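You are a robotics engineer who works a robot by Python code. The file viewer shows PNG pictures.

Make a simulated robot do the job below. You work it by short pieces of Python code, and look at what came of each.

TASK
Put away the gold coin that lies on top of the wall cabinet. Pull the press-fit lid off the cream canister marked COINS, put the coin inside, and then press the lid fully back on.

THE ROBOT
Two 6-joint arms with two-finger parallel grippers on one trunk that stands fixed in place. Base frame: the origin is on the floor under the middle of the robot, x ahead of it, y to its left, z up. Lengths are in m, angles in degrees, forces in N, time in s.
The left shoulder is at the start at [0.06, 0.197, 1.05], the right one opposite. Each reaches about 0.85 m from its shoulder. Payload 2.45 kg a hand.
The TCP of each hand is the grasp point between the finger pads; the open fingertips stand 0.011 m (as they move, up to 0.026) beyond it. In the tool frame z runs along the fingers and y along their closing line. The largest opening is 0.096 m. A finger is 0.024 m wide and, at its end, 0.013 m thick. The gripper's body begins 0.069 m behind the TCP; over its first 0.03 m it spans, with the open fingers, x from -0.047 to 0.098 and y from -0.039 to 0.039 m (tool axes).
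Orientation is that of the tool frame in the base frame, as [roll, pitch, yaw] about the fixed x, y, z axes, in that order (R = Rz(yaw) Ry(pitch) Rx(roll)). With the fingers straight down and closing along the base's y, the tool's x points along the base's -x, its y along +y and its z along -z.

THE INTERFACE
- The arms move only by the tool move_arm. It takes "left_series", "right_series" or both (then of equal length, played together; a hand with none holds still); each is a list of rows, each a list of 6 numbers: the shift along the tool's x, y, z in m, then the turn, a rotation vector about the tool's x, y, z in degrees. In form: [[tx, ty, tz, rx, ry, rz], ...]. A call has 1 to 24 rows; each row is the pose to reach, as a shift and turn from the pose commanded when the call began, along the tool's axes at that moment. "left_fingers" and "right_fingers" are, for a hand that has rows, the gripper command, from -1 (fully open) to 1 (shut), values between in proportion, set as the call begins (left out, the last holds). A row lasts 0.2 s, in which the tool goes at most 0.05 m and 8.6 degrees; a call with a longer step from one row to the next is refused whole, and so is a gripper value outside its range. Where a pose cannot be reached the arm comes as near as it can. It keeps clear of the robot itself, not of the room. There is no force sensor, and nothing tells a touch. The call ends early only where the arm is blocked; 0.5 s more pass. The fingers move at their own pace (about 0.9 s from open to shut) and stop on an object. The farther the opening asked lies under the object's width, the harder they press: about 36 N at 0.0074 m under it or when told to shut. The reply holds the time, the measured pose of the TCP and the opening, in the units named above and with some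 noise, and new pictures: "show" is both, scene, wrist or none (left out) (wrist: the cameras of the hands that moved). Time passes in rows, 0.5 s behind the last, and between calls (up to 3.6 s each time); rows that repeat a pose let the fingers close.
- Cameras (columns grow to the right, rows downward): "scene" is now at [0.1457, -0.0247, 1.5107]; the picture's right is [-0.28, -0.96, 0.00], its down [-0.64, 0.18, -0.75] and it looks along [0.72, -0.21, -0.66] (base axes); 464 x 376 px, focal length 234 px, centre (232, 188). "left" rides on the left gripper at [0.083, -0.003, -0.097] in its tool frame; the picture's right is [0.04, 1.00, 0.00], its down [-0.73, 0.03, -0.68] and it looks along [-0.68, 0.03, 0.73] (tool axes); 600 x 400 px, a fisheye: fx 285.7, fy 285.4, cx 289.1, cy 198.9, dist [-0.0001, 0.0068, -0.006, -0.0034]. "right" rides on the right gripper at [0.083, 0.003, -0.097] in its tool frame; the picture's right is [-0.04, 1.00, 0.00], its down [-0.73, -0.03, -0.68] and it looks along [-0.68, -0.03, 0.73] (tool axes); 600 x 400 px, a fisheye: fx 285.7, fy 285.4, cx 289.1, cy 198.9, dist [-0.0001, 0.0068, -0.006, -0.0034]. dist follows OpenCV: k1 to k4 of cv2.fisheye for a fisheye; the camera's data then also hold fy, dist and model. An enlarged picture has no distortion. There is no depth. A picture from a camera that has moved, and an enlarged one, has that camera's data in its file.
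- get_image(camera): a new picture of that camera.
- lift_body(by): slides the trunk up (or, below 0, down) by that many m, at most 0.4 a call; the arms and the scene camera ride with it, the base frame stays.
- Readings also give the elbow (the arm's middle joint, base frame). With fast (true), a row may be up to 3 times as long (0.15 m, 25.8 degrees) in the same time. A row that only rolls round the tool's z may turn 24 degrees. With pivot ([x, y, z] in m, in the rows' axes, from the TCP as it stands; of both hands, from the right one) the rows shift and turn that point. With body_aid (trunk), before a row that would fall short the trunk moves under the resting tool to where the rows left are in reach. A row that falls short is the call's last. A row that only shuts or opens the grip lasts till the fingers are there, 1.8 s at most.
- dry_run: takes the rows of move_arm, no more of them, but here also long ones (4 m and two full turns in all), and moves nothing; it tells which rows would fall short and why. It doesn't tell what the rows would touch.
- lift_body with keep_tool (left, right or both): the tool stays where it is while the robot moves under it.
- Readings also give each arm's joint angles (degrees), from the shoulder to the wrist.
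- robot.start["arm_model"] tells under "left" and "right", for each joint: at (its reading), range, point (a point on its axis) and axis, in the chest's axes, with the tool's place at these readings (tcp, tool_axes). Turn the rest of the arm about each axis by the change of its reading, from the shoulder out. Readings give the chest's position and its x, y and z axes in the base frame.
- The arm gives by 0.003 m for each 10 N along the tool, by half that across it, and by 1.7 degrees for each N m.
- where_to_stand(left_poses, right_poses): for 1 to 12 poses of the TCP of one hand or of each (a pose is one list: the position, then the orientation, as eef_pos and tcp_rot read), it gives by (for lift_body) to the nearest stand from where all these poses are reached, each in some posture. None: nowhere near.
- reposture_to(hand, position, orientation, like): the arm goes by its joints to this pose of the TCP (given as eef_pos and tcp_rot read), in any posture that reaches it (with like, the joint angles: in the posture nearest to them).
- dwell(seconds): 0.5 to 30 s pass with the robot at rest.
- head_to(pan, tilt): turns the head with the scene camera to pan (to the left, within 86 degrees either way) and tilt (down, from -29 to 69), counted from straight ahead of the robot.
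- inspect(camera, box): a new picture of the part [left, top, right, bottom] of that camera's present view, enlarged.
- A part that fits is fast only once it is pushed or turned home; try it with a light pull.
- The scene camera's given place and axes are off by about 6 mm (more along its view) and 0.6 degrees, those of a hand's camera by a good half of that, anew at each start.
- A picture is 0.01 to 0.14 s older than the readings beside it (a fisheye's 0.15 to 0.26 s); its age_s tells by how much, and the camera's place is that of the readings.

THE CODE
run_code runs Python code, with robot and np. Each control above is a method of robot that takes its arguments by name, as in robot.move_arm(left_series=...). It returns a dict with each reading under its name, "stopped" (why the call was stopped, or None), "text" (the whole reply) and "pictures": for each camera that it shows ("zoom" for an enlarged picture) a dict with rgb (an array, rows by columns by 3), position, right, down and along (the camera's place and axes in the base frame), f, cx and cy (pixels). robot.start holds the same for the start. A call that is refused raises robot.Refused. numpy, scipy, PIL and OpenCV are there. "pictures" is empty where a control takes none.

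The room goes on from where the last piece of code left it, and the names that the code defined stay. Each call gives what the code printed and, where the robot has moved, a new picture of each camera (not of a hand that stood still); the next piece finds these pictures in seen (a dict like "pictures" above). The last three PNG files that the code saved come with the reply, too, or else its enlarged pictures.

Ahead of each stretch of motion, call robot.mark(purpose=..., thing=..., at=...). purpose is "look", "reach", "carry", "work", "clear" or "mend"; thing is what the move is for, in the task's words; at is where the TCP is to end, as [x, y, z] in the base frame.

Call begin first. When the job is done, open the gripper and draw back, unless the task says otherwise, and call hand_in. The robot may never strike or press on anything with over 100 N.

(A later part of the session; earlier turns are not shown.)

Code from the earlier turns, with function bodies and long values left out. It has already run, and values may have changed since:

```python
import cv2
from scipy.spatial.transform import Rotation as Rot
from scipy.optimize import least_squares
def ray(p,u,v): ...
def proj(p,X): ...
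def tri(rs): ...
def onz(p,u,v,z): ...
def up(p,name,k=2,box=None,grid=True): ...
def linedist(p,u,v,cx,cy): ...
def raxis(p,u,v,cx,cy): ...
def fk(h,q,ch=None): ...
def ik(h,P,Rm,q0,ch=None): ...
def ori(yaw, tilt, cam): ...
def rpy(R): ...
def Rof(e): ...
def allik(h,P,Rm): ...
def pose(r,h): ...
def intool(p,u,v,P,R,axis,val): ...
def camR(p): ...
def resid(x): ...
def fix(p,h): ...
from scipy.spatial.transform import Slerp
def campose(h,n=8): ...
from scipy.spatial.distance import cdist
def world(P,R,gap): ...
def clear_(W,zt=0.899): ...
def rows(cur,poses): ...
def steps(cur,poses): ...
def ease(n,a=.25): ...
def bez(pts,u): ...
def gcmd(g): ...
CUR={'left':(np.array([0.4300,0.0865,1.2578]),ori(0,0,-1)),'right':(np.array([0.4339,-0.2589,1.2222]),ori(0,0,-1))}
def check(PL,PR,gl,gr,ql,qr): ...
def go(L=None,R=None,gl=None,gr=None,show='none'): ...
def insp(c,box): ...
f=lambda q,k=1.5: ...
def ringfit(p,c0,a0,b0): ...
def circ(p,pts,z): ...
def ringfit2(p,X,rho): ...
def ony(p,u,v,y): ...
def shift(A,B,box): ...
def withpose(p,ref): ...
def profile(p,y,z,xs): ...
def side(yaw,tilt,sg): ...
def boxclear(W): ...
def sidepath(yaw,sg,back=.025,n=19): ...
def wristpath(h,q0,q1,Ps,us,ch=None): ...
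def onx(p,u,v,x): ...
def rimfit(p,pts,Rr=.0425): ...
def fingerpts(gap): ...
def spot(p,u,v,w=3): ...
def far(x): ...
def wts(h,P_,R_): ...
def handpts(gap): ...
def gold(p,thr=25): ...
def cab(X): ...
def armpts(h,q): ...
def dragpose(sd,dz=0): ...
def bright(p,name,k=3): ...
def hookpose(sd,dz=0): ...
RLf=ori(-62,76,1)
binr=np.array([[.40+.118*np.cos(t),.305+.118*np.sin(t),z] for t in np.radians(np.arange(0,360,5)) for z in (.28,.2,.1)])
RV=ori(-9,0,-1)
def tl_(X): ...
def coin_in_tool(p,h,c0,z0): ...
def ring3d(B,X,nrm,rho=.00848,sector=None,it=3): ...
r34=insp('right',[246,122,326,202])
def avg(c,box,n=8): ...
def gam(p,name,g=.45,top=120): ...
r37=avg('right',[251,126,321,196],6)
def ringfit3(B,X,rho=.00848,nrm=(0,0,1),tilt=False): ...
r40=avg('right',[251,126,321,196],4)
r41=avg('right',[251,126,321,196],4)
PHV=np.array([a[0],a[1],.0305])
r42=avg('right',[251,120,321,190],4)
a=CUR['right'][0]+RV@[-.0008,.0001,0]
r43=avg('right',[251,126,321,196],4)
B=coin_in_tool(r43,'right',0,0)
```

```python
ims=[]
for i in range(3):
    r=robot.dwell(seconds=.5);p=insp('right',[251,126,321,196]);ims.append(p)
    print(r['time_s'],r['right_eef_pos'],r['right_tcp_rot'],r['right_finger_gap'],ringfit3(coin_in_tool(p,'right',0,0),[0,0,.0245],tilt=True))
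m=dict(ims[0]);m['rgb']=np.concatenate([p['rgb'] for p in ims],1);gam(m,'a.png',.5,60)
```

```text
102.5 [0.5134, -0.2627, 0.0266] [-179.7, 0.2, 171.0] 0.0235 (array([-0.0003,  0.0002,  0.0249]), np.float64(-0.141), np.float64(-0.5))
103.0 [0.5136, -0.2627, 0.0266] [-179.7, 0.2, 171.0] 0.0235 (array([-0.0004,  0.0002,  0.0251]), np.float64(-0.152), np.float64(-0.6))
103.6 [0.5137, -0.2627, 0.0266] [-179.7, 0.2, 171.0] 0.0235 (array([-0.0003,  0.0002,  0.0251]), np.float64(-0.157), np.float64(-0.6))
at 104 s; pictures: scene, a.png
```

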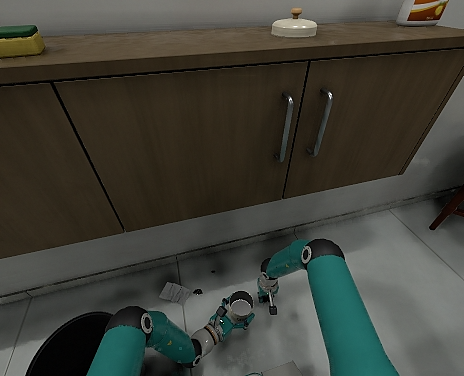

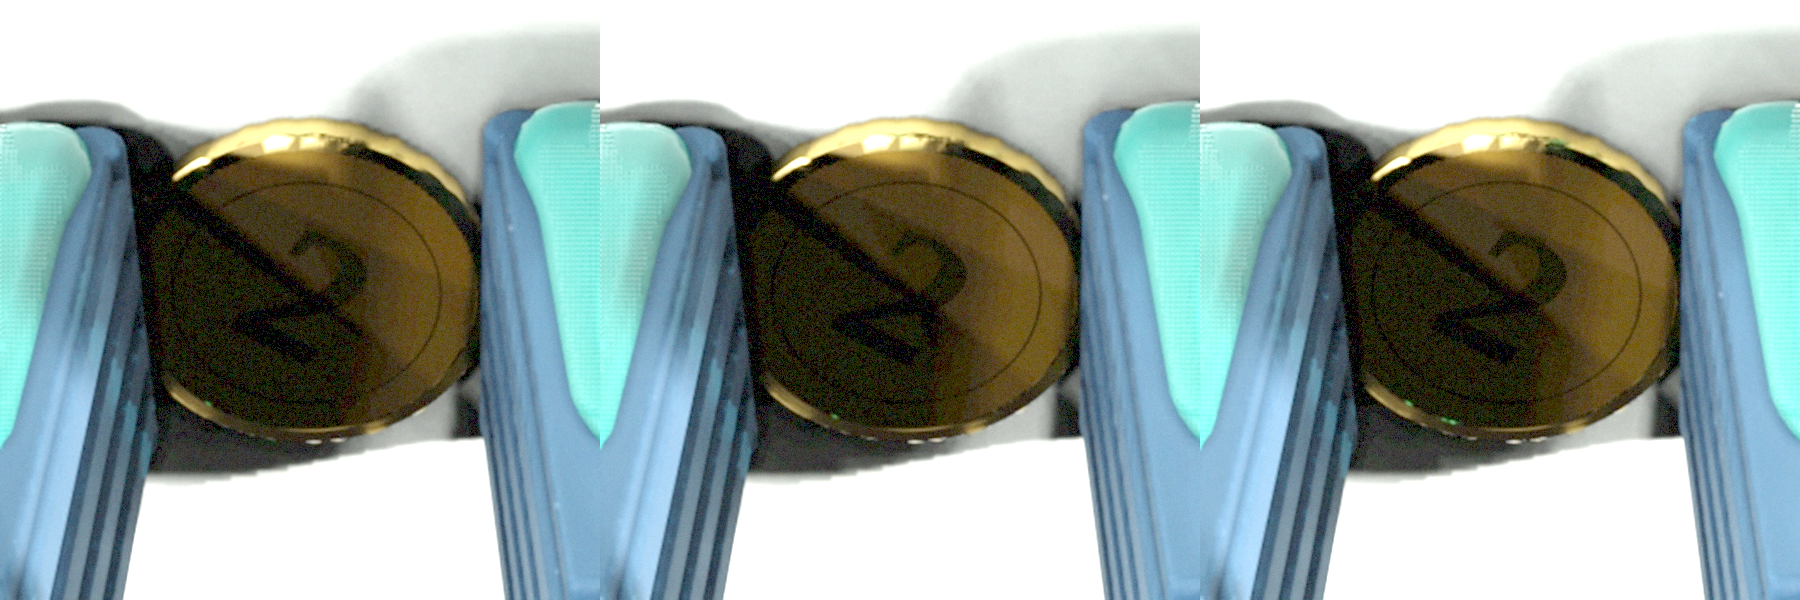

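```python
a=CUR['right'][0];PHV=np.array([a[0],a[1],.0295])+RV@[0,-.0012,0]
r=go(R=[(np.array([a[0],a[1],z]),RV) for z in (.024,.0275)]+[(PHV,RV)])
r=go(R=[CUR['right']]*5,gr=gcmd(.0252))
r44=avg('right',[251,120,321,190],4);gam(r44,'a.png',.5,60)
B=coin_in_tool(r44,'right',0,0);print(ringfit3(B,[-.0003,0.001,.029]))
def pads(B,v0,v1):
    # inner faces of the pads (tool y) from the blue pixels' inner boundary at the tips' level
    g=B['rgb'].astype(float);m=(g[...,2]>1.25*g[...,0]+1.5);out=[]
    for sg in (-1,1):
        ys=[]
        for v in range(v0,v1,4):
            c=int(proj(B,[0,0,.0245])[0,0]);row=m[v]
            idx=np.nonzero(row[:c])[0] if sg<0 else np.nonzero(row[c:])[0]+c
            if len(idx): ys.append(onz(B,idx.max()+.5 if sg<0 else idx.min()-.5,v,.0245)[1])
        out.append(round(float(np.median(ys))*1000,2))
    return out
print('pads',pads(B,210,260))
for nm,p in (('r37',r37),('r40',r40),('r41',r41),('r43',r43)): print(nm,pads(coin_in_tool(p,'right',0,0),160,210))
```

```text
stopped None t 104.8 chest [0.0007, 0.0011, 0.5237]
left [ 0.4724 -0.1438  0.1005] err [-1.2334 -0.3702  1.7742] rot [0.05 0.11 0.11] gap 0.0844 [-2.7, 103.3, 0.0, 84.8, 128.6, 63.5, -18.3]
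right [ 0.5105 -0.2642  0.0327] err [-0.1564 -0.9481  3.2   ] rot [-0.15 -0.28  0.1 ] gap 0.0227 [18.9, 80.6, 0.0, 77.5, 126.8, -23.9, -140.5]
stopped None t 105.9 chest [0.0006, 0.0011, 0.5238]
left [ 0.4723 -0.1438  0.1003] err [-1.3334 -0.3702  1.5742] rot [0.05 0.11 0.11] gap 0.0844 [-2.7, 103.4, 0.0, 84.8, 128.6, 63.5, -18.3]
right [ 0.5107 -0.2641  0.0326] err [ 0.0436 -0.8481  3.1   ] rot [-0.13 -0.18  0.1 ] gap 0.0248 [18.9, 80.7, 0.0, 77.3, 127.2, -24.1, -140.9]
(array([-0.0011,  0.0008,  0.0288]), np.float64(-0.156), np.float64(0.0))
pads [-12.16, 12.16]
r37 [-10.66, 10.38]
r40 [-11.51, 11.54]
r41 [-8.97, 9.22]
r43 [-10.51, 11.29]
at 106 s; pictures: scene, right, a.png
```

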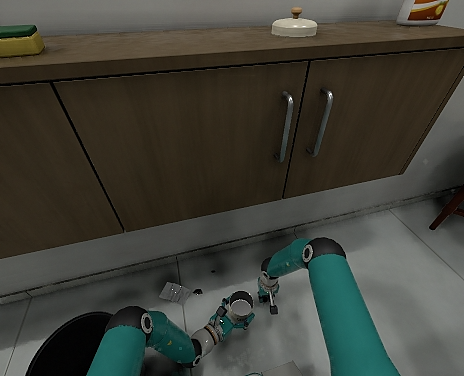

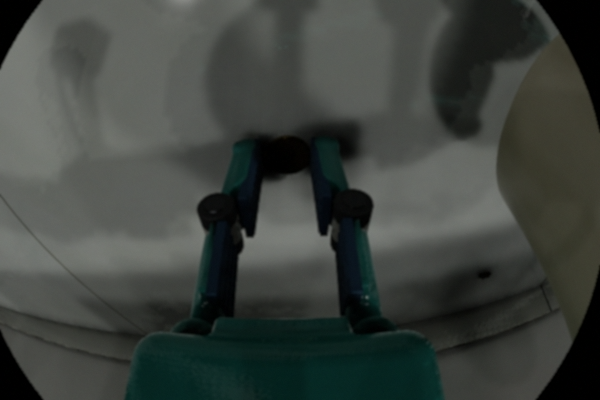

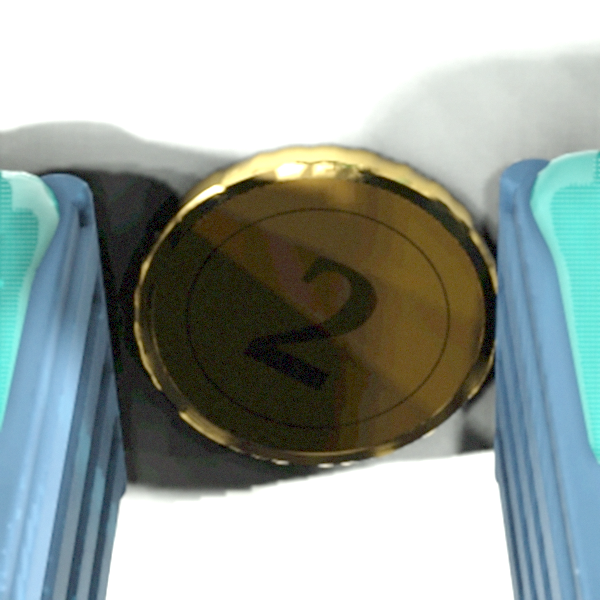

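```python
a=CUR['right'][0]+RV@[-.0008,-.0009,0]
r=go(R=[(a-[0,0,d],RV) for d in (.0005,.003,.0055,.008,.008)])
r45=avg('right',[251,126,321,196],4);gam(r45,'a.png',.5,60)
B=coin_in_tool(r45,'right',0,0);print(ringfit3(B,[0,0.0015,.025],tilt=True),pads(B,160,210))
```

```text
stopped None t 107.1 chest [0.0004, 0.0012, 0.5239]
left [ 0.4723 -0.1438  0.1004] err [-1.3334 -0.3702  1.6742] rot [0.07 0.09 0.11] gap 0.0844 [-2.7, 103.4, 0.0, 84.7, 128.6, 63.5, -18.3]
right [ 0.512  -0.2636  0.0274] err [0.6943 0.6659 5.9   ] rot [ 0.08 -0.11  0.1 ] gap 0.0251 [19.2, 81.6, 0.0, 75.9, 128.2, -24.2, -142.3]
(array([-0.0006,  0.001 ,  0.0241]), np.float64(-0.156), np.float64(1.5)) [-12.31, 12.03]
at 107 s; pictures: scene, right, a.png
```

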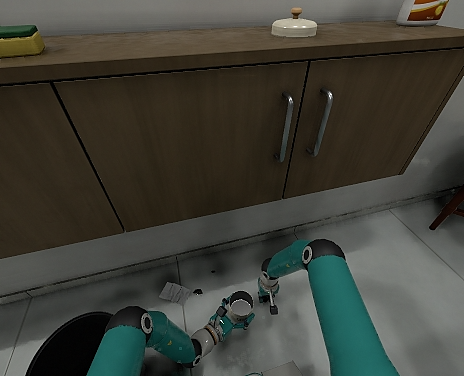

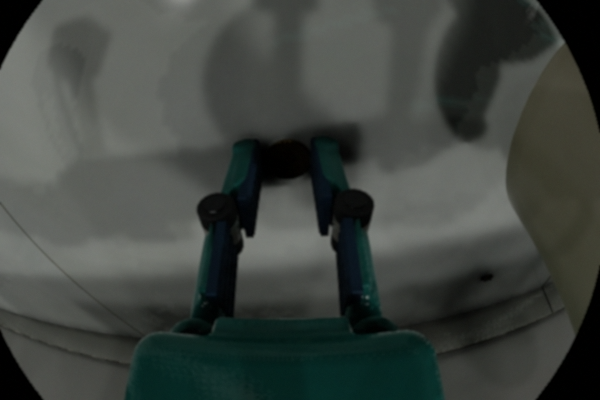

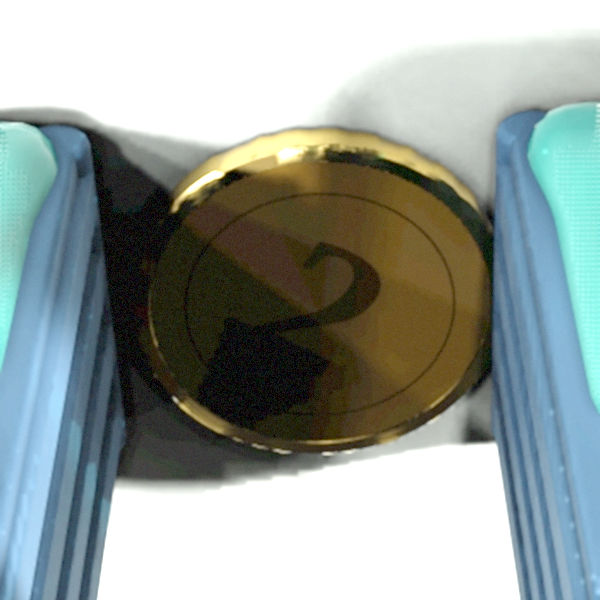

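```python
from scipy.optimize import differential_evolution
from scipy.ndimage import map_coordinates
def ringfit4(B,X,tr=(-.8,.8),rho=.00848,span=(.002,.003,.006),seed=1,tx=.15):
    g=np.log(B['rgb'].astype(np.float32)[...,:2].mean(2)+3);g=cv2.GaussianBlur(g,(0,0),1.3)
    an=np.radians(np.arange(0,360,1.5));cs=np.stack([np.cos(an),np.sin(an),0*an],1)
    d=(np.array(X)-B['position']);d/=d[2]
    def f_(p_,w=.00024):
        x=np.array(X)+d*p_[2]+[p_[0],p_[1],0];Rm=Rot.from_rotvec([p_[3],p_[4],0]).as_matrix();v=[]
        for rr in (rho-w,rho,rho+w):
            uv=proj(B,x+(cs*rr)@Rm.T);v.append(map_coordinates(g,[uv[:,1],uv[:,0]],order=1))
        return np.clip(v[1]-(v[0]+v[2])/2,-.2,.2).mean()
    o=differential_evolution(f_,[(-span[0],span[0]),(-span[1],span[1]),(-span[2],span[2]),tr,(-tx,tx)],seed=seed,popsize=40,maxiter=150,tol=1e-5,polish=False)
    p_=o.x;return (np.array(X)+d*p_[2]+[p_[0],p_[1],0]),round(o.fun,3),np.degrees(p_[3:]).round(1)
B34=coin_in_tool(r34,'right',0,0)
print(ringfit4(B34,[.002,-.001,.021],tr=(-.6,.6),tx=.03),pads(B34,170,220))
print(ringfit4(B,[0,.001,.024],tr=(-.3,.3),tx=.03))
gam(r34,'a.png',.5,60)
```

```text
(array([ 0.0008, -0.0006,  0.0239]), np.float64(-0.128), array([-4.1,  0.9])) [-10.87, 10.79]
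(array([0.0001, 0.0011, 0.0231]), np.float64(-0.147), array([1.4, 1.2]))
at 107 s; pictures: a.png
```

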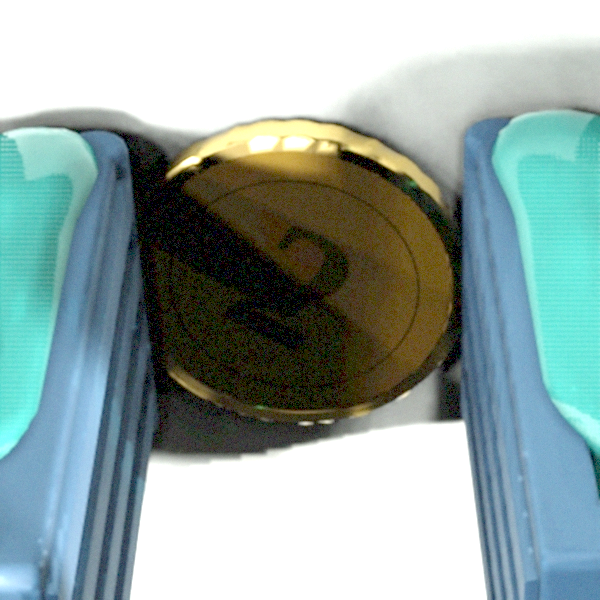

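```python
a=CUR['right'][0];b=a+RV@[0,-.0012,0]
r=go(R=[(a+[0,0,.005],RV),((a+b)/2+[0,0,.0085],RV),(b+[0,0,.0085],RV),(b+[0,0,.005],RV),(b+[0,0,.001],RV),(b+[0,0,.001],RV)])
r46=avg('right',[251,126,321,196],4);gam(r46,'a.png',.5,60)
B=coin_in_tool(r46,'right',0,0);print(ringfit4(B,[0,0.002,.024],tr=(-.4,.4),tx=.02),pads(B,160,210))
```

```text
stopped None t 108.8 chest [0.0004, 0.0012, 0.524]
left [ 0.4723 -0.1438  0.1005] err [-1.3334 -0.3702  1.7742] rot [0.07 0.09 0.11] gap 0.0844 [-2.7, 103.4, 0.0, 84.7, 128.6, 63.5, -18.3]
right [ 0.5111 -0.2649  0.0279] err [-0.018   0.5512  5.4   ] rot [ 0.07 -0.21  0.1 ] gap 0.0256 [19.4, 81.4, 0.0, 76.3, 127.9, -24.0, -142.1]
(array([0.0011, 0.0037, 0.0245]), np.float64(-0.047), array([-4. , -1.1])) [-12.19, 11.23]
at 111 s; pictures: scene, a.png
```

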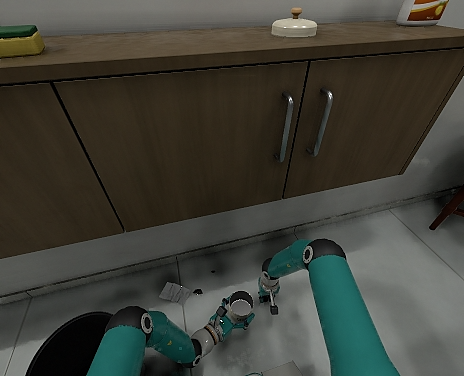

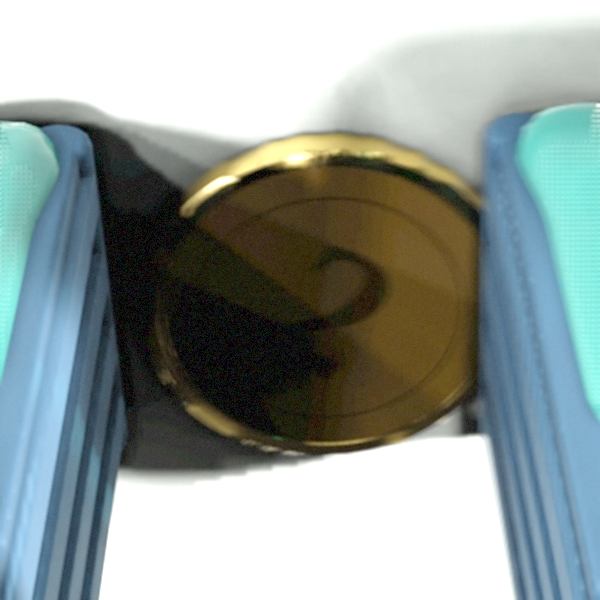

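```python
r47=avg('right',[251,126,321,196],2);gam(r47,'a.png',.5,60)
B=coin_in_tool(r47,'right',0,0);print(ringfit4(B,[0,0.002,.024],tr=(-.6,.6),tx=.04),pads(B,160,210))
```

```text
(array([-0.0012,  0.0009,  0.0244]), np.float64(-0.145), array([1.3, 1. ])) [-12.06, 10.74]
at 111 s; pictures: a.png
```

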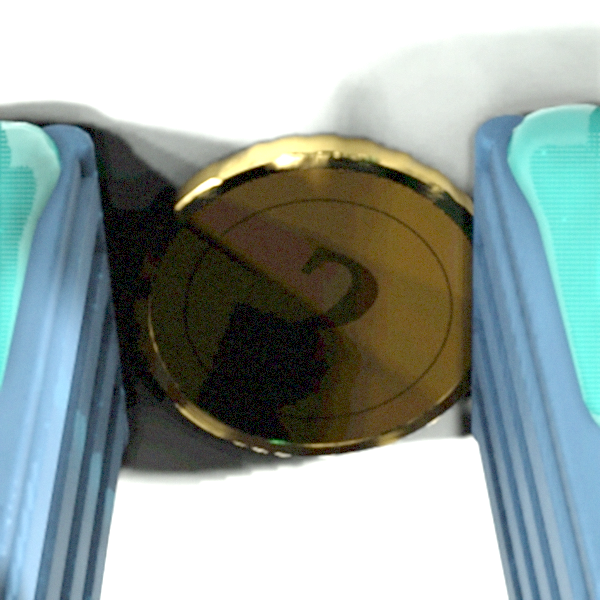

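```python
a=CUR['right'][0]
robot.mark(purpose='mend',thing='gold coin on the floor (tip it up between the fingers)',at=(a+RV@[0,.013,0]+[0,0,.003]).round(4).tolist())
r=go(R=[(a+RV@[0,.0115,0]+[0,0,.001],RV),(a+RV@[0,.013,0]+[0,0,.003],RV),(a+RV@[0,.013,0]+[0,0,.003],RV)],gr=gcmd(.0284))
r48=insp('right',[236,111,336,211]);gam(r48,'a.png',.5,80)
s48=insp('scene',[253,287,279,313]);gam(s48,'b.png',.6,140)
```

```text
stopped None t 112.0 chest [0.0006, 0.0011, 0.5237]
left [ 0.4723 -0.1438  0.1004] err [-1.3334 -0.3702  1.6742] rot [0.05 0.11 0.11] gap 0.0844 [-2.7, 103.4, 0.0, 84.8, 128.6, 63.5, -18.3]
right [ 0.5135 -0.2533  0.0281] err [ 0.3483 -0.6888  2.6   ] rot [-0.  0. -0.] gap 0.0285 [18.0, 81.8, 0.0, 76.1, 128.0, -24.4, -140.7]
at 112 s; pictures: scene, right, a.png, b.png
```

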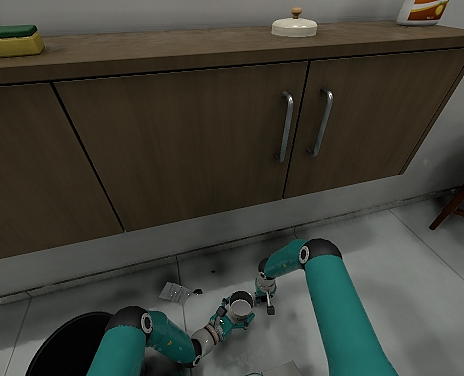

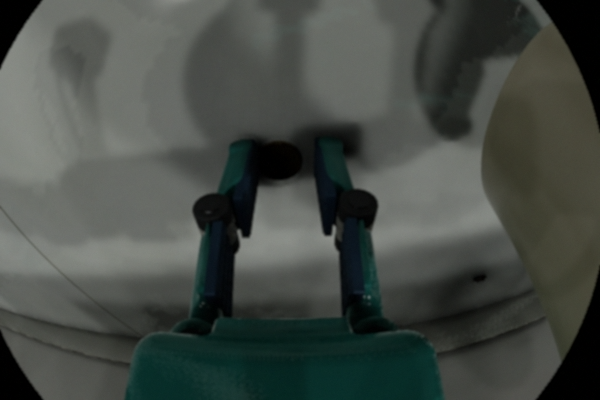

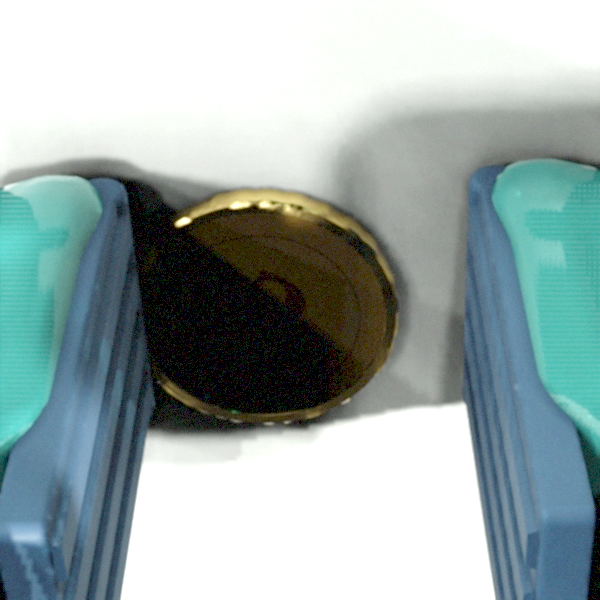

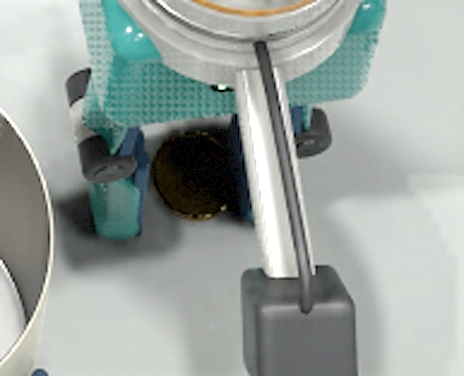

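```python
B=coin_in_tool(r48,'right',0,0);print(ringfit4(B,[0,-.0026,.0245],tr=(-.1,.1),tx=.02),pads(B,210,250))
a=CUR['right'][0];b=np.array([a[0],a[1],.0295])+RV@[0,-.0028,0]
robot.mark(purpose='mend',thing='gold coin on the floor (snug fit over its rim)',at=[round(b[0],4),round(b[1],4),.026])
r=go(R=[(np.array([a[0],a[1],.029]),RV),(b,RV)])
r=go(R=[CUR['right']]*3,gr=gcmd(.0237))
r49=avg('right',[251,120,321,190],3);gam(r49,'a.png',.5,60)
B=coin_in_tool(r49,'right',0,0);print(ringfit3(B,[-.0003,0,.029]),pads(B,210,260))
```

```text
(array([-0.0007, -0.0049,  0.0273]), np.float64(-0.045), array([ 0.4, -0.9])) [-13.97, 13.99]
stopped None t 112.8 chest [0.0006, 0.0011, 0.5237]
left [ 0.4724 -0.1438  0.1003] err [-1.2334 -0.3702  1.5742] rot [0.05 0.11 0.11] gap 0.0844 [-2.7, 103.4, 0.0, 84.8, 128.6, 63.5, -18.3]
right [ 0.5128 -0.2552  0.0312] err [0.0863 0.1768 1.7   ] rot [ 0.1  -0.02 -0.  ] gap 0.0285 [18.1, 81.1, 0.0, 76.9, 128.2, -24.3, -141.0]
stopped None t 113.8 chest [0.0007, 0.0011, 0.5238]
left [ 0.4723 -0.1438  0.1002] err [-1.3334 -0.3702  1.4742] rot [0.05 0.11 0.11] gap 0.0844 [-2.7, 103.4, 0.0, 84.8, 128.6, 63.5, -18.3]
right [ 0.513  -0.2551  0.0296] err [0.2863 0.2768 0.1   ] rot [ 0.1  -0.02 -0.  ] gap 0.0231 [18.1, 81.2, 0.0, 76.6, 128.8, -24.5, -141.6]
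(array([-0.0023, -0.0017,  0.0292]), np.float64(-0.094), np.float64(0.0)) [-11.37, 11.41]
at 114 s; pictures: scene, right, a.png
```

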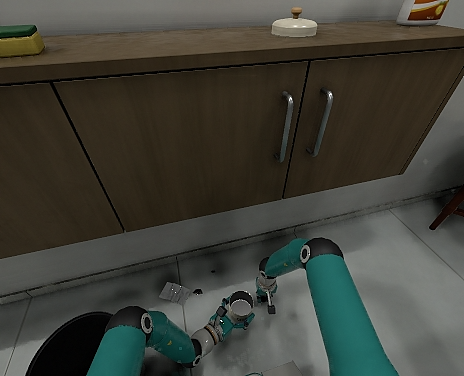

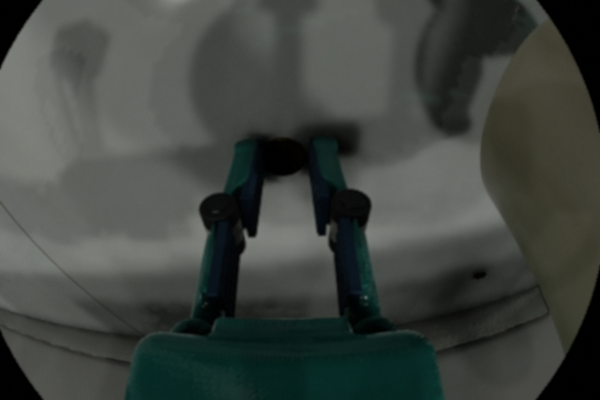

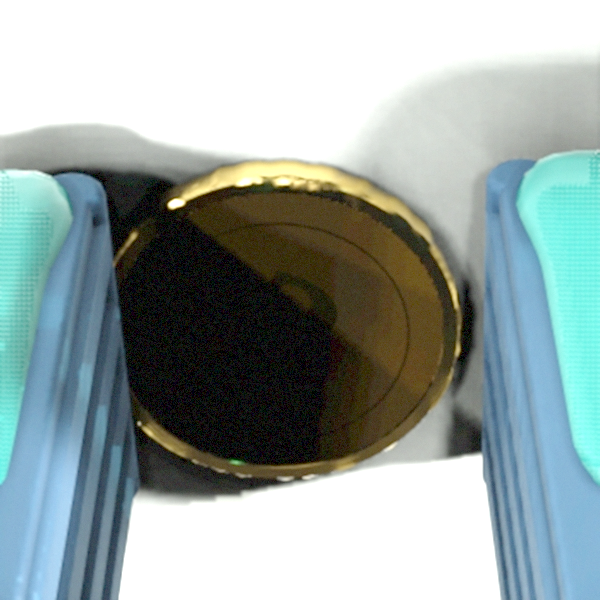

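```python
b=CUR['right'][0]+RV@[-.002,-.0018,0]-[0,0,.001]
r=go(R=[(b,RV),(b,RV)])
r50=avg('right',[251,120,321,190],3);gam(r50,'a.png',.5,60)
B=coin_in_tool(r50,'right',0,0);print(ringfit3(B,[-.0003,0,.028]),pads(B,210,260))
```

```text
stopped None t 114.3 chest [0.0006, 0.0011, 0.5238]
left [ 0.4723 -0.1438  0.1002] err [-1.3334 -0.3702  1.4742] rot [0.05 0.11 0.11] gap 0.0844 [-2.7, 103.4, 0.0, 84.8, 128.6, 63.5, -18.3]
right [ 0.5152 -0.2587  0.0297] err [ 0.7925 -1.2325  1.2   ] rot [ 0.1  -0.02  0.1 ] gap 0.0231 [18.4, 81.4, 0.0, 75.8, 129.5, -24.7, -142.7]
(array([-0.001 , -0.0011,  0.028 ]), np.float64(-0.15), np.float64(0.0)) [-11.31, 11.42]
at 114 s; pictures: scene, a.png
```

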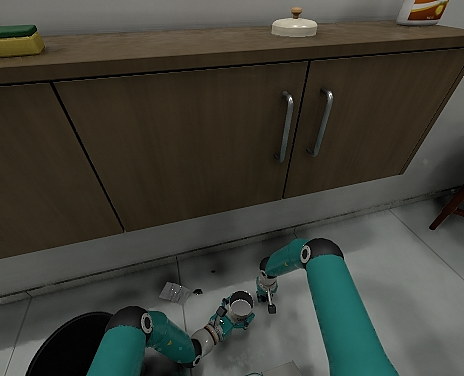

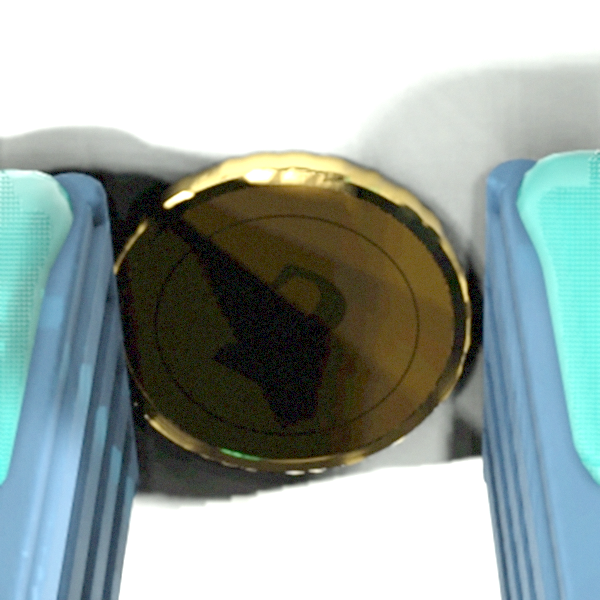

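```python
r=robot.dwell(seconds=.5)
r50=avg('right',[251,120,321,190],3);gam(r50,'a.png',.5,60)
B=coin_in_tool(r50,'right',0,0);print(ringfit3(B,[-.0003,0,.028]),pads(B,210,260),r['right_eef_pos'])
```

```text
(array([-0.0002,  0.0005,  0.0278]), np.float64(-0.125), np.float64(0.0)) [-11.34, 11.35] [0.5149, -0.2585, 0.0295]
at 115 s; pictures: scene, a.png
```

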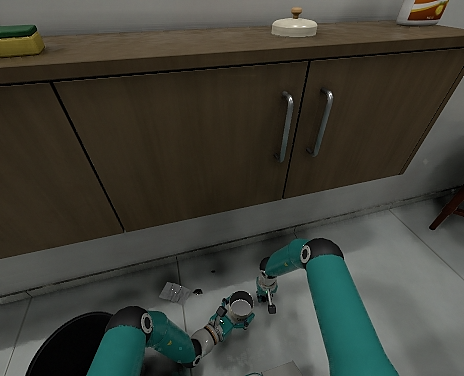

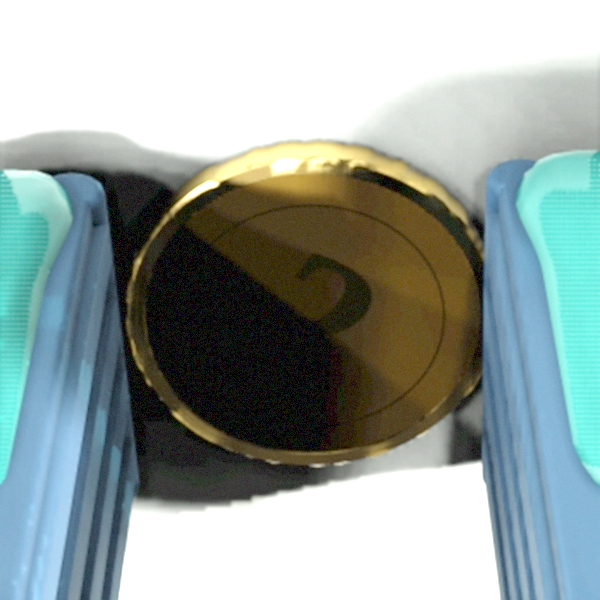

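```python
b=CUR['right'][0]+RV@[0,.0004,0]
r=go(R=[(np.array([b[0],b[1],z]),RV) for z in (.0278,.026,.024,.022,.0205,.0205,.0205)])
r51=avg('right',[251,126,321,196],3);gam(r51,'a.png',.5,60)
B=coin_in_tool(r51,'right',0,0);print(ringfit3(B,[0,0,.0245],tilt=True),pads(B,160,210))
```

```text
stopped None t 116.3 chest [0.0003, 0.0012, 0.5238]
left [ 0.4723 -0.1438  0.1003] err [-1.3334 -0.3702  1.5742] rot [0.07 0.09 0.11] gap 0.0844 [-2.7, 103.5, 0.0, 84.7, 128.6, 63.5, -18.3]
right [ 0.5157 -0.2583  0.027 ] err [ 1.23   -1.2276  6.5   ] rot [ 0.02  0.1  -0.  ] gap 0.0235 [18.4, 82.2, 0.0, 74.9, 129.7, -24.9, -142.9]
(array([-0.0004,  0.    ,  0.0246]), np.float64(-0.122), np.float64(-0.5)) [-11.11, 11.47]
at 116 s; pictures: scene, right, a.png
```

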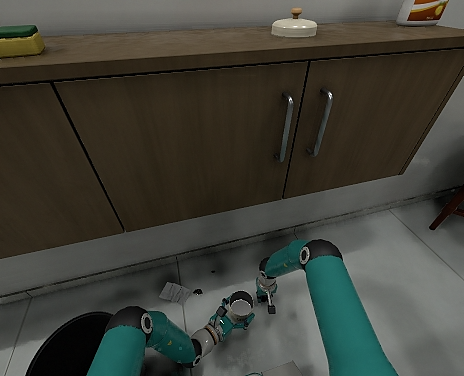

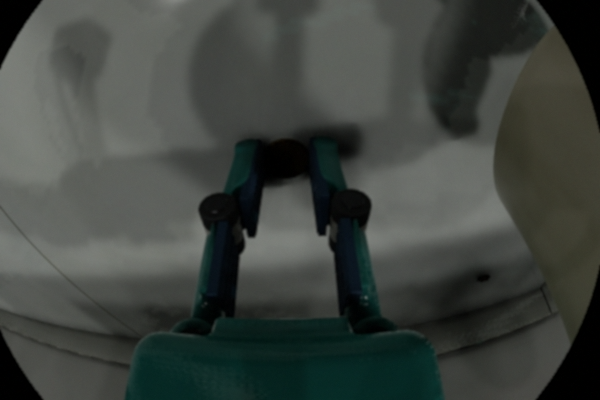

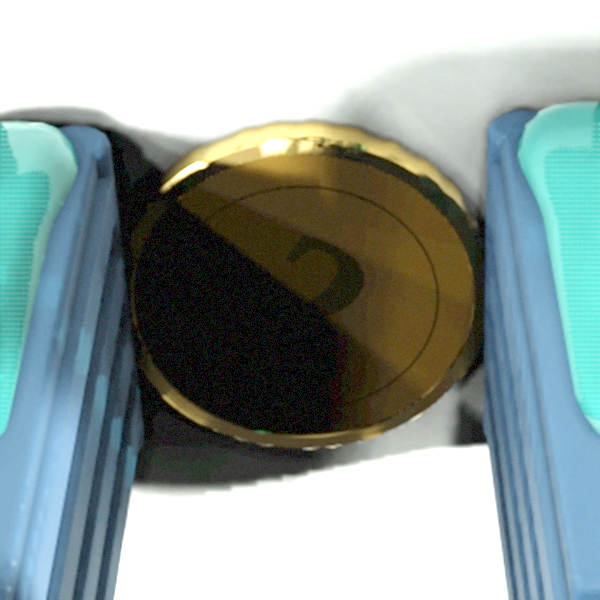

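```python
r=go(R=[(np.array([b[0],b[1],z]),RV) for z in (.0225,.0245,.0265,.029,.0315,.0315)])
r52=avg('right',[251,120,321,190],2);gam(r52,'a.png',.5,60)
B=coin_in_tool(r52,'right',0,0);print(ringfit3(B,[-.0003,0,.0305]),ringfit3(B,[-.0003,0,.025]),pads(B,210,260))
```

```text
stopped None t 117.8 chest [0.0007, 0.0011, 0.5238]
left [ 0.4724 -0.1438  0.1003] err [-1.2334 -0.3702  1.5742] rot [0.05 0.11 0.11] gap 0.0844 [-2.7, 103.4, 0.0, 84.8, 128.6, 63.5, -18.3]
right [ 0.5149 -0.2568  0.0331] err [0.43   0.2724 1.6   ] rot [ 0.11  0.08 -0.  ] gap 0.0234 [18.2, 80.9, 0.0, 76.5, 129.4, -24.7, -142.3]
(array([-0.0002, -0.0002,  0.0292]), np.float64(-0.147), np.float64(0.0)) (array([0.0026, 0.001 , 0.0218]), np.float64(-0.049), np.float64(0.0)) [-11.37, 11.35]
at 118 s; pictures: scene, right, a.png
```

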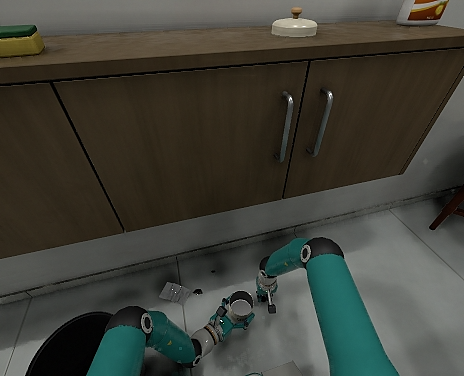

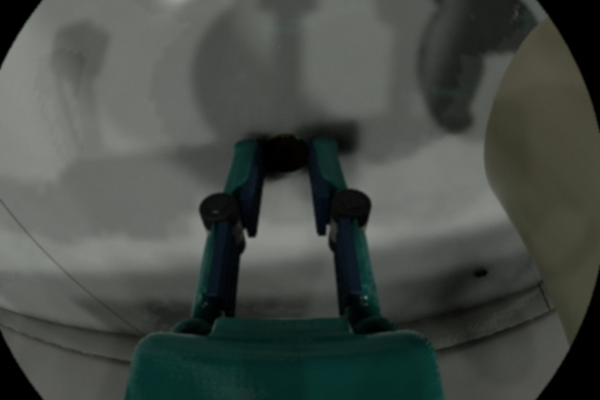

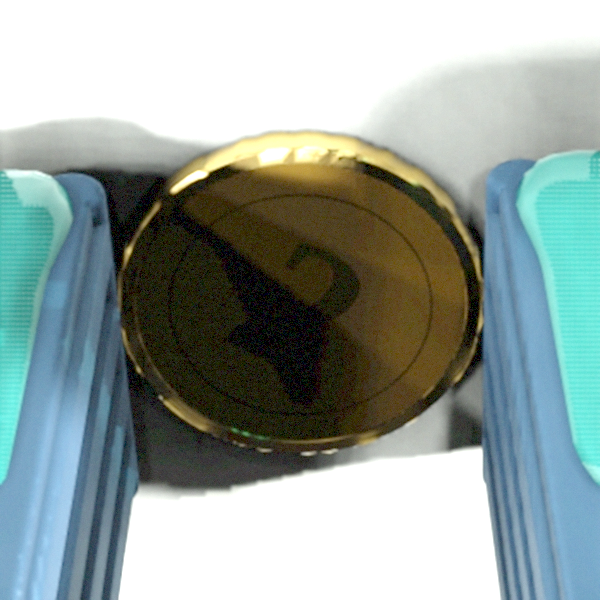

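```python
def lin(h,P1,R1,n):
    P0,R0=CUR[h];sl=Slerp([0,1],Rot.from_matrix([R0,R1]));return [(P0+(P1-P0)*u,sl(u).as_matrix()) for u in ease(n,.3)]
for yaw in (-45,-55,-65):
  for Cf in ((.48,-.16),(.47,-.18),(.49,-.19),(.497,-.205),(.45,-.20)):
    R_=ori(yaw,76,1);P_=np.r_[Cf,.037];q,e=ik('left',P_,R_,r['left_joint angles'])
    t_=robot.dry_run(left_series=rows(CUR['left'],[(P_,R_)]))['text']
    print(yaw,Cf,q[[0,1,3,4,5,6]].round(0),round(e,3),'bin',(cdist(armpts('left',q),binr).min()-.06).round(3),t_[:150])
for hdg in (100,115,130):
    print(hdg,allik('right',np.array([.505,-.24,.026]),ori(hdg,0,-1)))
lz=insp('left',[230,0,400,100])
```

```text
-45 (0.48, -0.16) [ -9. 118.  70. 152.  69. -20.] 0.012 bin 0.069 every row is in reach
-45 (0.47, -0.18) [-14. 118.  71. 156.  69. -20.] 0.037 bin 0.09 left hand would fall short: row 1 (row 1: joint 2 at its end (1 is at the shoulder); short by 0.005 m and 1.0 degrees; no clear posture reaches the la
-45 (0.49, -0.19) [-15. 118.  67. 157.  65. -18.] 0.049 bin 0.095 left hand would fall short: row 1 (row 1: joint 2 at its end (1 is at the shoulder); short by 0.008 m and 2.0 degrees; no clear posture reaches the la
-45 (0.497, -0.205) [-17. 118.  65. 159.  62. -17.] 0.07 bin 0.107 left hand would fall short: row 1 (row 1: joint 2 at its end (1 is at the shoulder); short by 0.016 m and 3.0 degrees; no clear posture reaches the la
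-45 (0.45, -0.2) [-19. 118.  74. 162.  71. -20.] 0.064 bin 0.116 left hand would fall short: row 1 (row 1: the arm would meet the robot's body; short by 0.029 m and 6.0 degrees; no clear posture reaches the last pos
-55 (0.48, -0.16) [ -4. 117.  67. 136.  63. -16.] 0.0 bin 0.042 every row is in reach
-55 (0.47, -0.18) [ -8. 118.  67. 140.  63. -17.] 0.007 bin 0.062 every row is in reach
-55 (0.49, -0.19) [ -9. 118.  63. 140.  60. -14.] 0.025 bin 0.068 every row is in reach
-55 (0.497, -0.205) [-12. 118.  61. 142.  57. -12.] 0.049 bin 0.081 left hand would fall short: row 1 (row 1: joint 2 at its end (1 is at the shoulder); short by 0.009 m and 1.0 degrees; no clear posture reaches the la
-55 (0.45, -0.2) [-13. 118.  70. 145.  65. -18.] 0.031 bin 0.085 left hand would fall short: row 1 (row 1: joint 2 at its end (1 is at the shoulder); short by 0.005 m and 0.0 degrees; no clear posture reaches the la
-65 (0.48, -0.16) [ -1. 116.  62. 119.  57.  -8.] 0.0 bin 0.023 every row is in reach
-65 (0.47, -0.18) [ -4. 118.  62. 123.  58.  -9.] 0.0 bin 0.041 every row is in reach
-65 (0.49, -0.19) [ -6. 118.  57. 122.  54.  -5.] 0.02 bin 0.049 every row is in reach
-65 (0.497, -0.205) [ -8. 118.  55. 124.  52.  -3.] 0.047 bin 0.062 left hand would fall short: row 1 (row 1: joint 2 at its end (1 is at the shoulder); short by 0.008 m and 0.0 degrees; no clear posture reaches the la
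-65 (0.45, -0.2) [ -8. 118.  64. 128.  59. -12.] 0.011 bin 0.061 every row is in reach
100 [[17.0, 82.0, 0.0, 78.0, -56.0, 23.0, -64.0], [17.0, 82.0, 0.0, 78.0, 124.0, -23.0, 116.0]]
115 [[17.0, 82.0, 0.0, 78.0, -56.0, 23.0, -79.0], [17.0, 82.0, 0.0, 78.0, 124.0, -23.0, 101.0]]
130 [[17.0, 82.0, 0.0, 78.0, -56.0, 23.0, -94.0], [17.0, 82.0, 0.0, 78.0, 124.0, -23.0, 86.0]]
at 118 s; pictures: scene, 359_zoom.png
```

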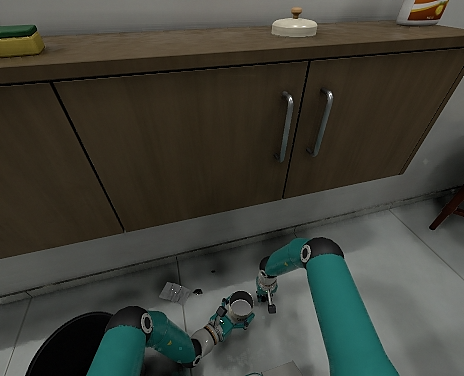

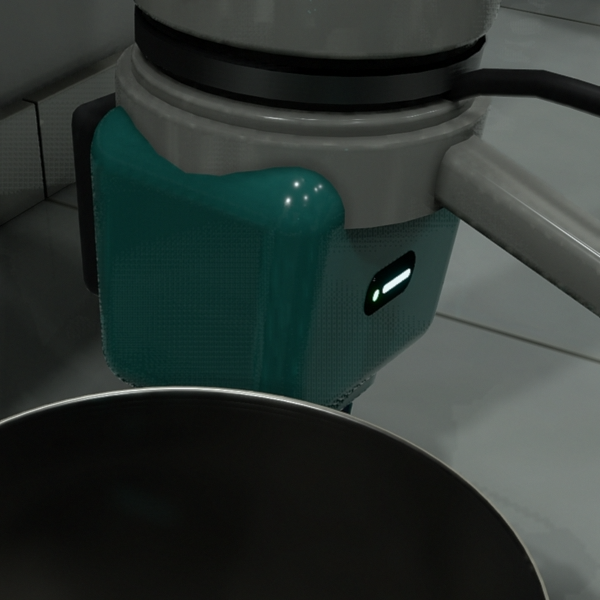

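```python
cn=(CUR['right'][0]+RV@[-.0002,-.0002,0])[:2]   # coin, in the right arm's commanded coordinates
CF=np.array([.475,-.157]);dv=CF-cn;DIST=np.linalg.norm(dv);dv/=DIST;HD=np.degrees(np.arctan2(dv[1],dv[0]));print(cn,DIST,HD)
RW=ori(HD,0,-1);PW0=np.r_[cn-dv*.029,.031]
a=CUR['right'][0];qa,_=ik('right',a,RV,r['right_joint angles']);qb,e=ik('right',PW0,RW,[19,82,0,75,-50,24,-80]);print(qa,qb,e)
n=20;U=ease(n,.12)
Ps=[bez([a,a+[0,-.005,.035],PW0+[0,-.005,.035],PW0],u) for u in U]
PR,qs=wristpath('right',qa,qb,Ps,U);PR[-1]=(PW0,RW)
PLg=np.r_[CF,.0385]-RLf[:,2]*.003
al=CUR['left'][0];PL=[(al+(PLg-al)*u,RLf) for u in ease(10,.4)];PL=PL+[PL[-1]]*(n-10)
def canpts(pl): return np.array([pl[0]+pl[1][:,2]*.003+[.0425*np.cos(t),.0425*np.sin(t),z] for t in np.arange(0,6.28,.15) for z in (-.039,-.02,0,.02,.041)])
for pl,pr,q in zip(PL,PR,qs):
    WR=world(*pr,.015);WL=np.r_[world(*pl,.085),canpts(pl)]
    print(q[[0,1,3,4,5,6]].round(0),pr[1][:,2].round(2),'floor',WR[:,2].min().round(3),'hands',cdist(WL,WR).min().round(3),'arm',(cdist(WL,armpts('right',q)).min()-.06).round(3))
ql,e=ik('left',PLg,RLf,r['left_joint angles']);print(ql,e,cdist(armpts('left',ql),binr).min()-.06,steps(CUR['right'],PR))
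print(robot.dry_run(left_series=rows(CUR['left'],PL),right_series=rows(CUR['right'],PR))['text'])
```

```text
[ 0.5146 -0.2573] 0.10784881453357352 111.56256729467886
[  18.3009   81.4694    0.       76.0038  128.6855  -24.6557 -141.7678] [ 20.7156  81.9415   0.      71.1212 -45.2751  26.8627 -91.4685] 9.333910010555738e-16
[  18.   81.   77.  127.  -24. -141.] [ 0.01 -0.   -1.  ] floor 0.007 hands 0.022 arm 0.078
[  18.   80.   79.  120.  -22. -139.] [ 0.04 -0.01 -1.  ] floor 0.01 hands 0.021 arm 0.082
[  19.   79.   83.  111.  -19. -137.] [ 0.08 -0.01 -1.  ] floor 0.014 hands 0.025 arm 0.09
[  19.   77.   86.  101.  -16. -134.] [ 0.13  0.   -0.99] floor 0.018 hands 0.029 arm 0.102
[  21.   76.   88.   91.  -13. -131.] [ 0.17  0.03 -0.99] floor 0.021 hands 0.031 arm 0.115
[  22.   75.   89.   81.  -11. -128.] [ 0.2   0.06 -0.98] floor 0.024 hands 0.04 arm 0.129
[  23.   74.   90.   71.   -8. -125.] [ 0.23  0.1  -0.97] floor 0.026 hands 0.05 arm 0.141
[  25.   74.   90.   61.   -5. -122.] [ 0.25  0.14 -0.96] floor 0.028 hands 0.05 arm 0.151
[  26.   74.   90.   52.   -2. -119.] [ 0.26  0.18 -0.95] floor 0.028 hands 0.051 arm 0.158
[  27.   74.   89.   42.    1. -117.] [ 0.26  0.21 -0.94] floor 0.028 hands 0.054 arm 0.163
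[  28.   74.   87.   32.    4. -114.] [ 0.25  0.24 -0.94] floor 0.028 hands 0.057 arm 0.167
[  28.   74.   85.   22.    7. -111.] [ 0.24  0.26 -0.94] floor 0.026 hands 0.06 arm 0.17
[  28.   75.   83.   12.   10. -108.] [ 0.21  0.27 -0.94] floor 0.024 hands 0.063 arm 0.171
[  28.   76.   81.    2.   13. -105.] [ 0.17  0.26 -0.95] floor 0.022 hands 0.066 arm 0.171
[  27.   77.   78.   -8.   16. -102.] [ 0.13  0.24 -0.96] floor 0.019 hands 0.069 arm 0.169
[  26.   78.   76.  -17.   19. -100.] [ 0.09  0.2  -0.98] floor 0.016 hands 0.072 arm 0.164
[ 24.  79.  74. -27.  22. -97.] [ 0.05  0.14 -0.99] floor 0.012 hands 0.075 arm 0.157
[ 22.  80.  72. -37.  24. -94.] [ 0.02  0.07 -1.  ] floor 0.008 hands 0.07 arm 0.148
[ 21.  82.  71. -43.  26. -92.] [ 0.    0.02 -1.  ] floor 0.006 hands 0.064 arm 0.14
[ 21.  82.  71. -45.  27. -91.] [-0.  0. -1.] floor 0.005 hands 0.062 arm 0.137
[ -0.7556 115.4337   0.      66.5904 124.0103  59.7031 -12.8056] 7.454987937623252e-11 0.023784556415329394 (np.float64(0.005221970102960084), np.float64(9.149115979171407))
every row is in reach
at 118 s; pictures: scene
```

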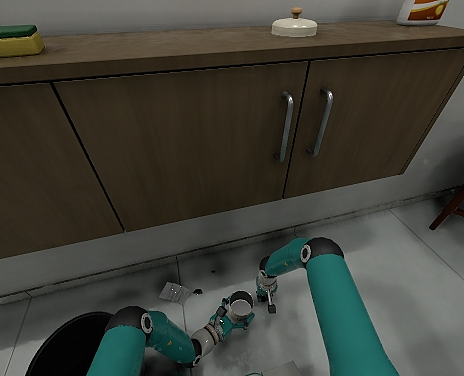

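```python
n=23;U=ease(n,.12)
Ps=[bez([a,a+[0,-.005,.035],PW0+[0,-.005,.035],PW0],u) for u in U]
PR,qs=wristpath('right',qa,qb,Ps,U);PR[-1]=(PW0,RW)
PL=[(al,RLf)]*3+[(al+(PLg-al)*u,RLf) for u in ease(14,.45)];PL=PL+[PL[-1]]*(n-17)
t_=robot.dry_run(left_series=rows(CUR['left'],PL),right_series=rows(CUR['right'],PR))['text'];print(t_,steps(CUR['right'],PR))
if 'every row' in t_:
    robot.mark(purpose='mend',thing='gold coin on the floor (lever it up against the canister)',at=PW0.round(4).tolist())
    r=go(PL,PR,gr=gcmd(.013))
    r53=avg('right',[226,120,346,240],2);gam(r53,'a.png',.6,120)
```

```text
every row is in reach (np.float64(0.004303943074877366), np.float64(7.83939415432148))
stopped None t 123.4 chest [0.0007, 0.0011, 0.5238]
left [ 0.474  -0.1543  0.0397] err [0.3666 0.1298 0.4742] rot [0.07 0.09 0.11] gap 0.0844 [-0.8, 114.8, 0.0, 67.5, 124.3, 60.0, -13.2]
right [ 0.5255 -0.2849  0.0322] err [ 0.2057 -0.6283  1.2   ] rot [ 0.09  0.04 -0.26] gap 0.0133 [20.6, 81.4, 0.0, 71.6, -45.0, 26.9, -91.4]
at 123 s; pictures: scene, right, left, a.png
```

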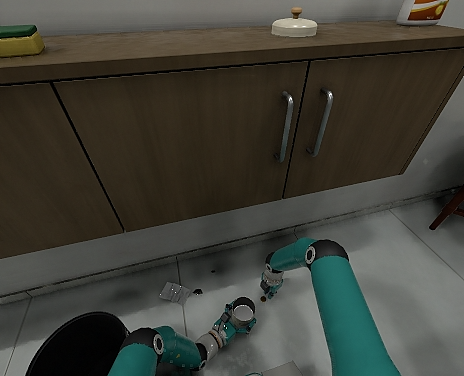

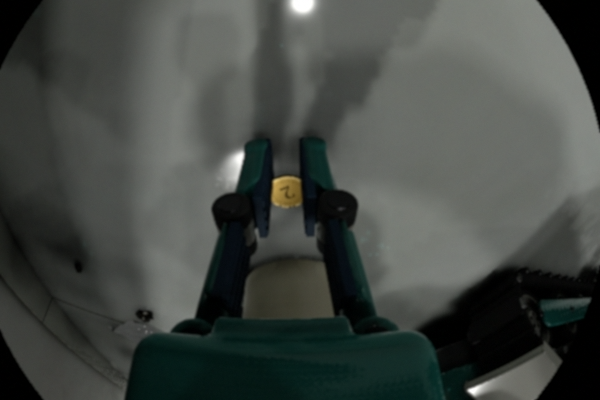

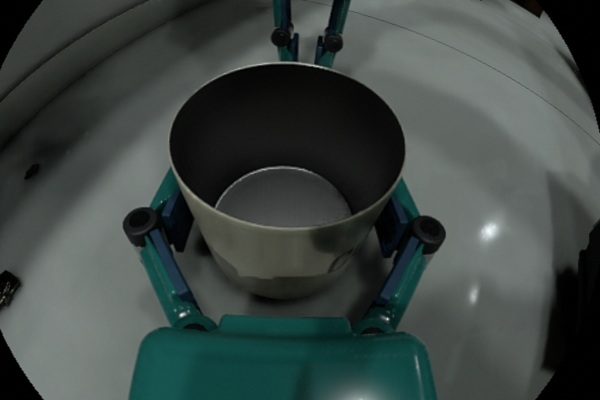

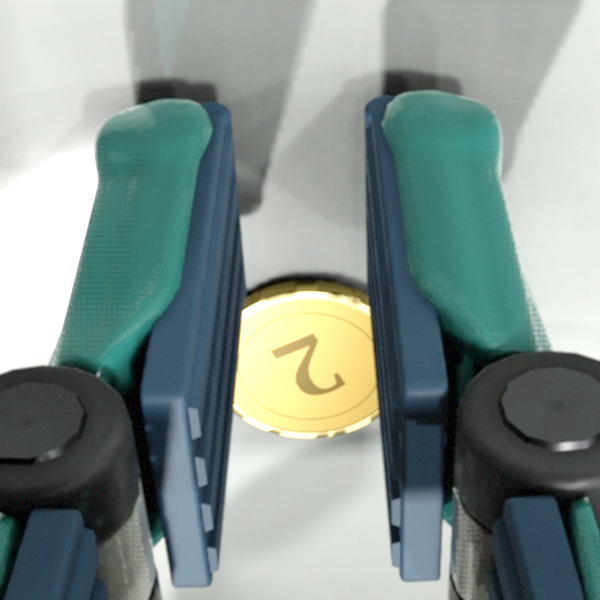

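```python
B=coin_in_tool(r53,'right',0,0);X,sc,_=ringfit3(B,onz(B,308,365,.0295));print('coin',X,sc)
r54=avg('right',[236,235,346,330],2);gam(r54,'a.png',.6,120)
s54=insp('scene',[222,285,278,341]);gam(s54,'b.png',.7,160)
```

```text
coin [-0.0231 -0.0009  0.0278] -0.035
at 123 s; pictures: a.png, b.png
```

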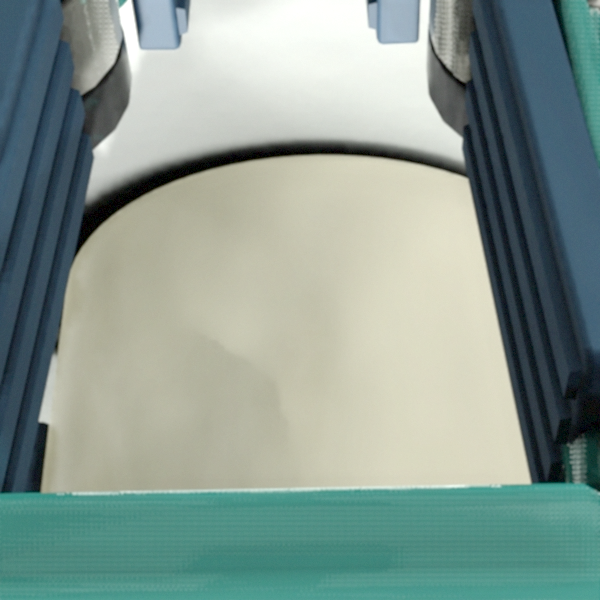

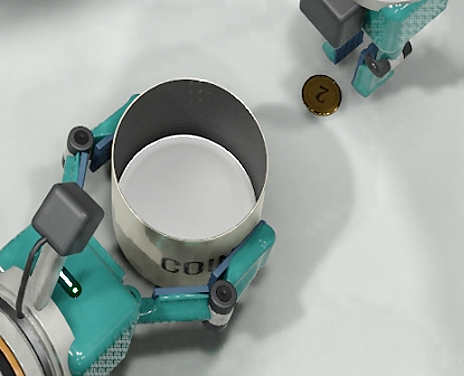

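```python
for z in (.028,.0295): print(z,onz(B,308,365,z),onz(B,308,292,z),onz(B,308,439,z))
B54=coin_in_tool(r54,'right',0,0)
pts=[(80,245),(120,205),(180,177),(250,159),(320,153),(400,160),(460,174)]
for z in (.028,.030):
    Xs=np.array([onz(B54,*q,z)[:2] for q in pts]);o=least_squares(lambda x:np.hypot(*(Xs-x[:2]).T)-.0422,[-.13,0]);print(z,o.x,np.abs(o.fun).max())
print('by arms',RW.T@(np.r_[CF,0]-PW0))
rim=[(113,160),(125,112),(160,83),(190,78),(230,90),(260,125),(269,165),(255,210),(222,236),(190,242),(150,229),(122,198)]
x,e=rimfit(s54,rim);c_=onz(s54,321.5,94,.0024);print('scene',x,e,c_,RW.T@(x-c_))
Xs=np.array([onz(s54,*q,.08)[:2] for q in rim]);o=least_squares(lambda x:np.hypot(*(Xs-x[:2]).T)-x[2],[.47,-.16,.04]);print(o.x,RW.T@np.r_[o.x[:2]-c_[:2],0])
```

```text
0.028 [-0.0245 -0.0005  0.028 ] [-0.0137 -0.      0.028 ] [-0.0366 -0.001   0.028 ]
0.0295 [-0.0258 -0.0006  0.0295] [-0.0149 -0.0001  0.0295] [-0.038  -0.0011  0.0295]
0.028 [-0.1301  0.0015] 0.00034635848894707527
0.03 [-0.1328  0.0012] 0.00020419193731616853
by arms [-0.1368 -0.      0.031 ]
scene [ 0.1867 -0.0364  0.9858] 2.8449465006019636e-16 [ 0.5129 -0.2664  0.0024] [-0.3338  0.2189 -0.9834]
[ 0.4724 -0.1653  0.0431] [-0.1089  0.0006  0.    ]
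at 123 s; pictures: none, as the robot has not moved
```

```python
d3=np.r_[dv,0];PW1=np.r_[PW0[:2],.0246]
PR=[(PW0+[0,0,-.003],RW),(PW1,RW)]+[(PW1+d3*.057*u,RW) for u in ease(11,.25)]+[(PW1+d3*.057,RW)]
PLg2=PLg-[0,0,.0015]
r=go([(PLg2,RLf)]*len(PR),PR)
r55=avg('right',[246,150,326,230],2);gam(r55,'a.png',.6,120)
s55=insp('scene',[240,290,270,320]);gam(s55,'b.png',.7,160)
l55=insp('left',[200,0,380,110]);gam(l55,'c.png',.6,140)
```

```text
stopped None t 126.3 chest [0.0005, 0.0011, 0.5238]
left [ 0.4744 -0.1544  0.0403] err [0.7666 0.0298 2.5742] rot [0.07 0.09 0.11] gap 0.0844 [-0.8, 115.1, 0.0, 67.2, 124.2, 59.9, -13.0]
right [ 0.5061 -0.2323  0.0268] err [ 1.7542 -1.0393  2.2   ] rot [ 0.04 -0.09 -0.26] gap 0.0133 [15.9, 81.8, 0.0, 79.2, -56.7, 23.1, -73.7]
at 126 s; pictures: scene, right, a.png, b.png, c.png
```

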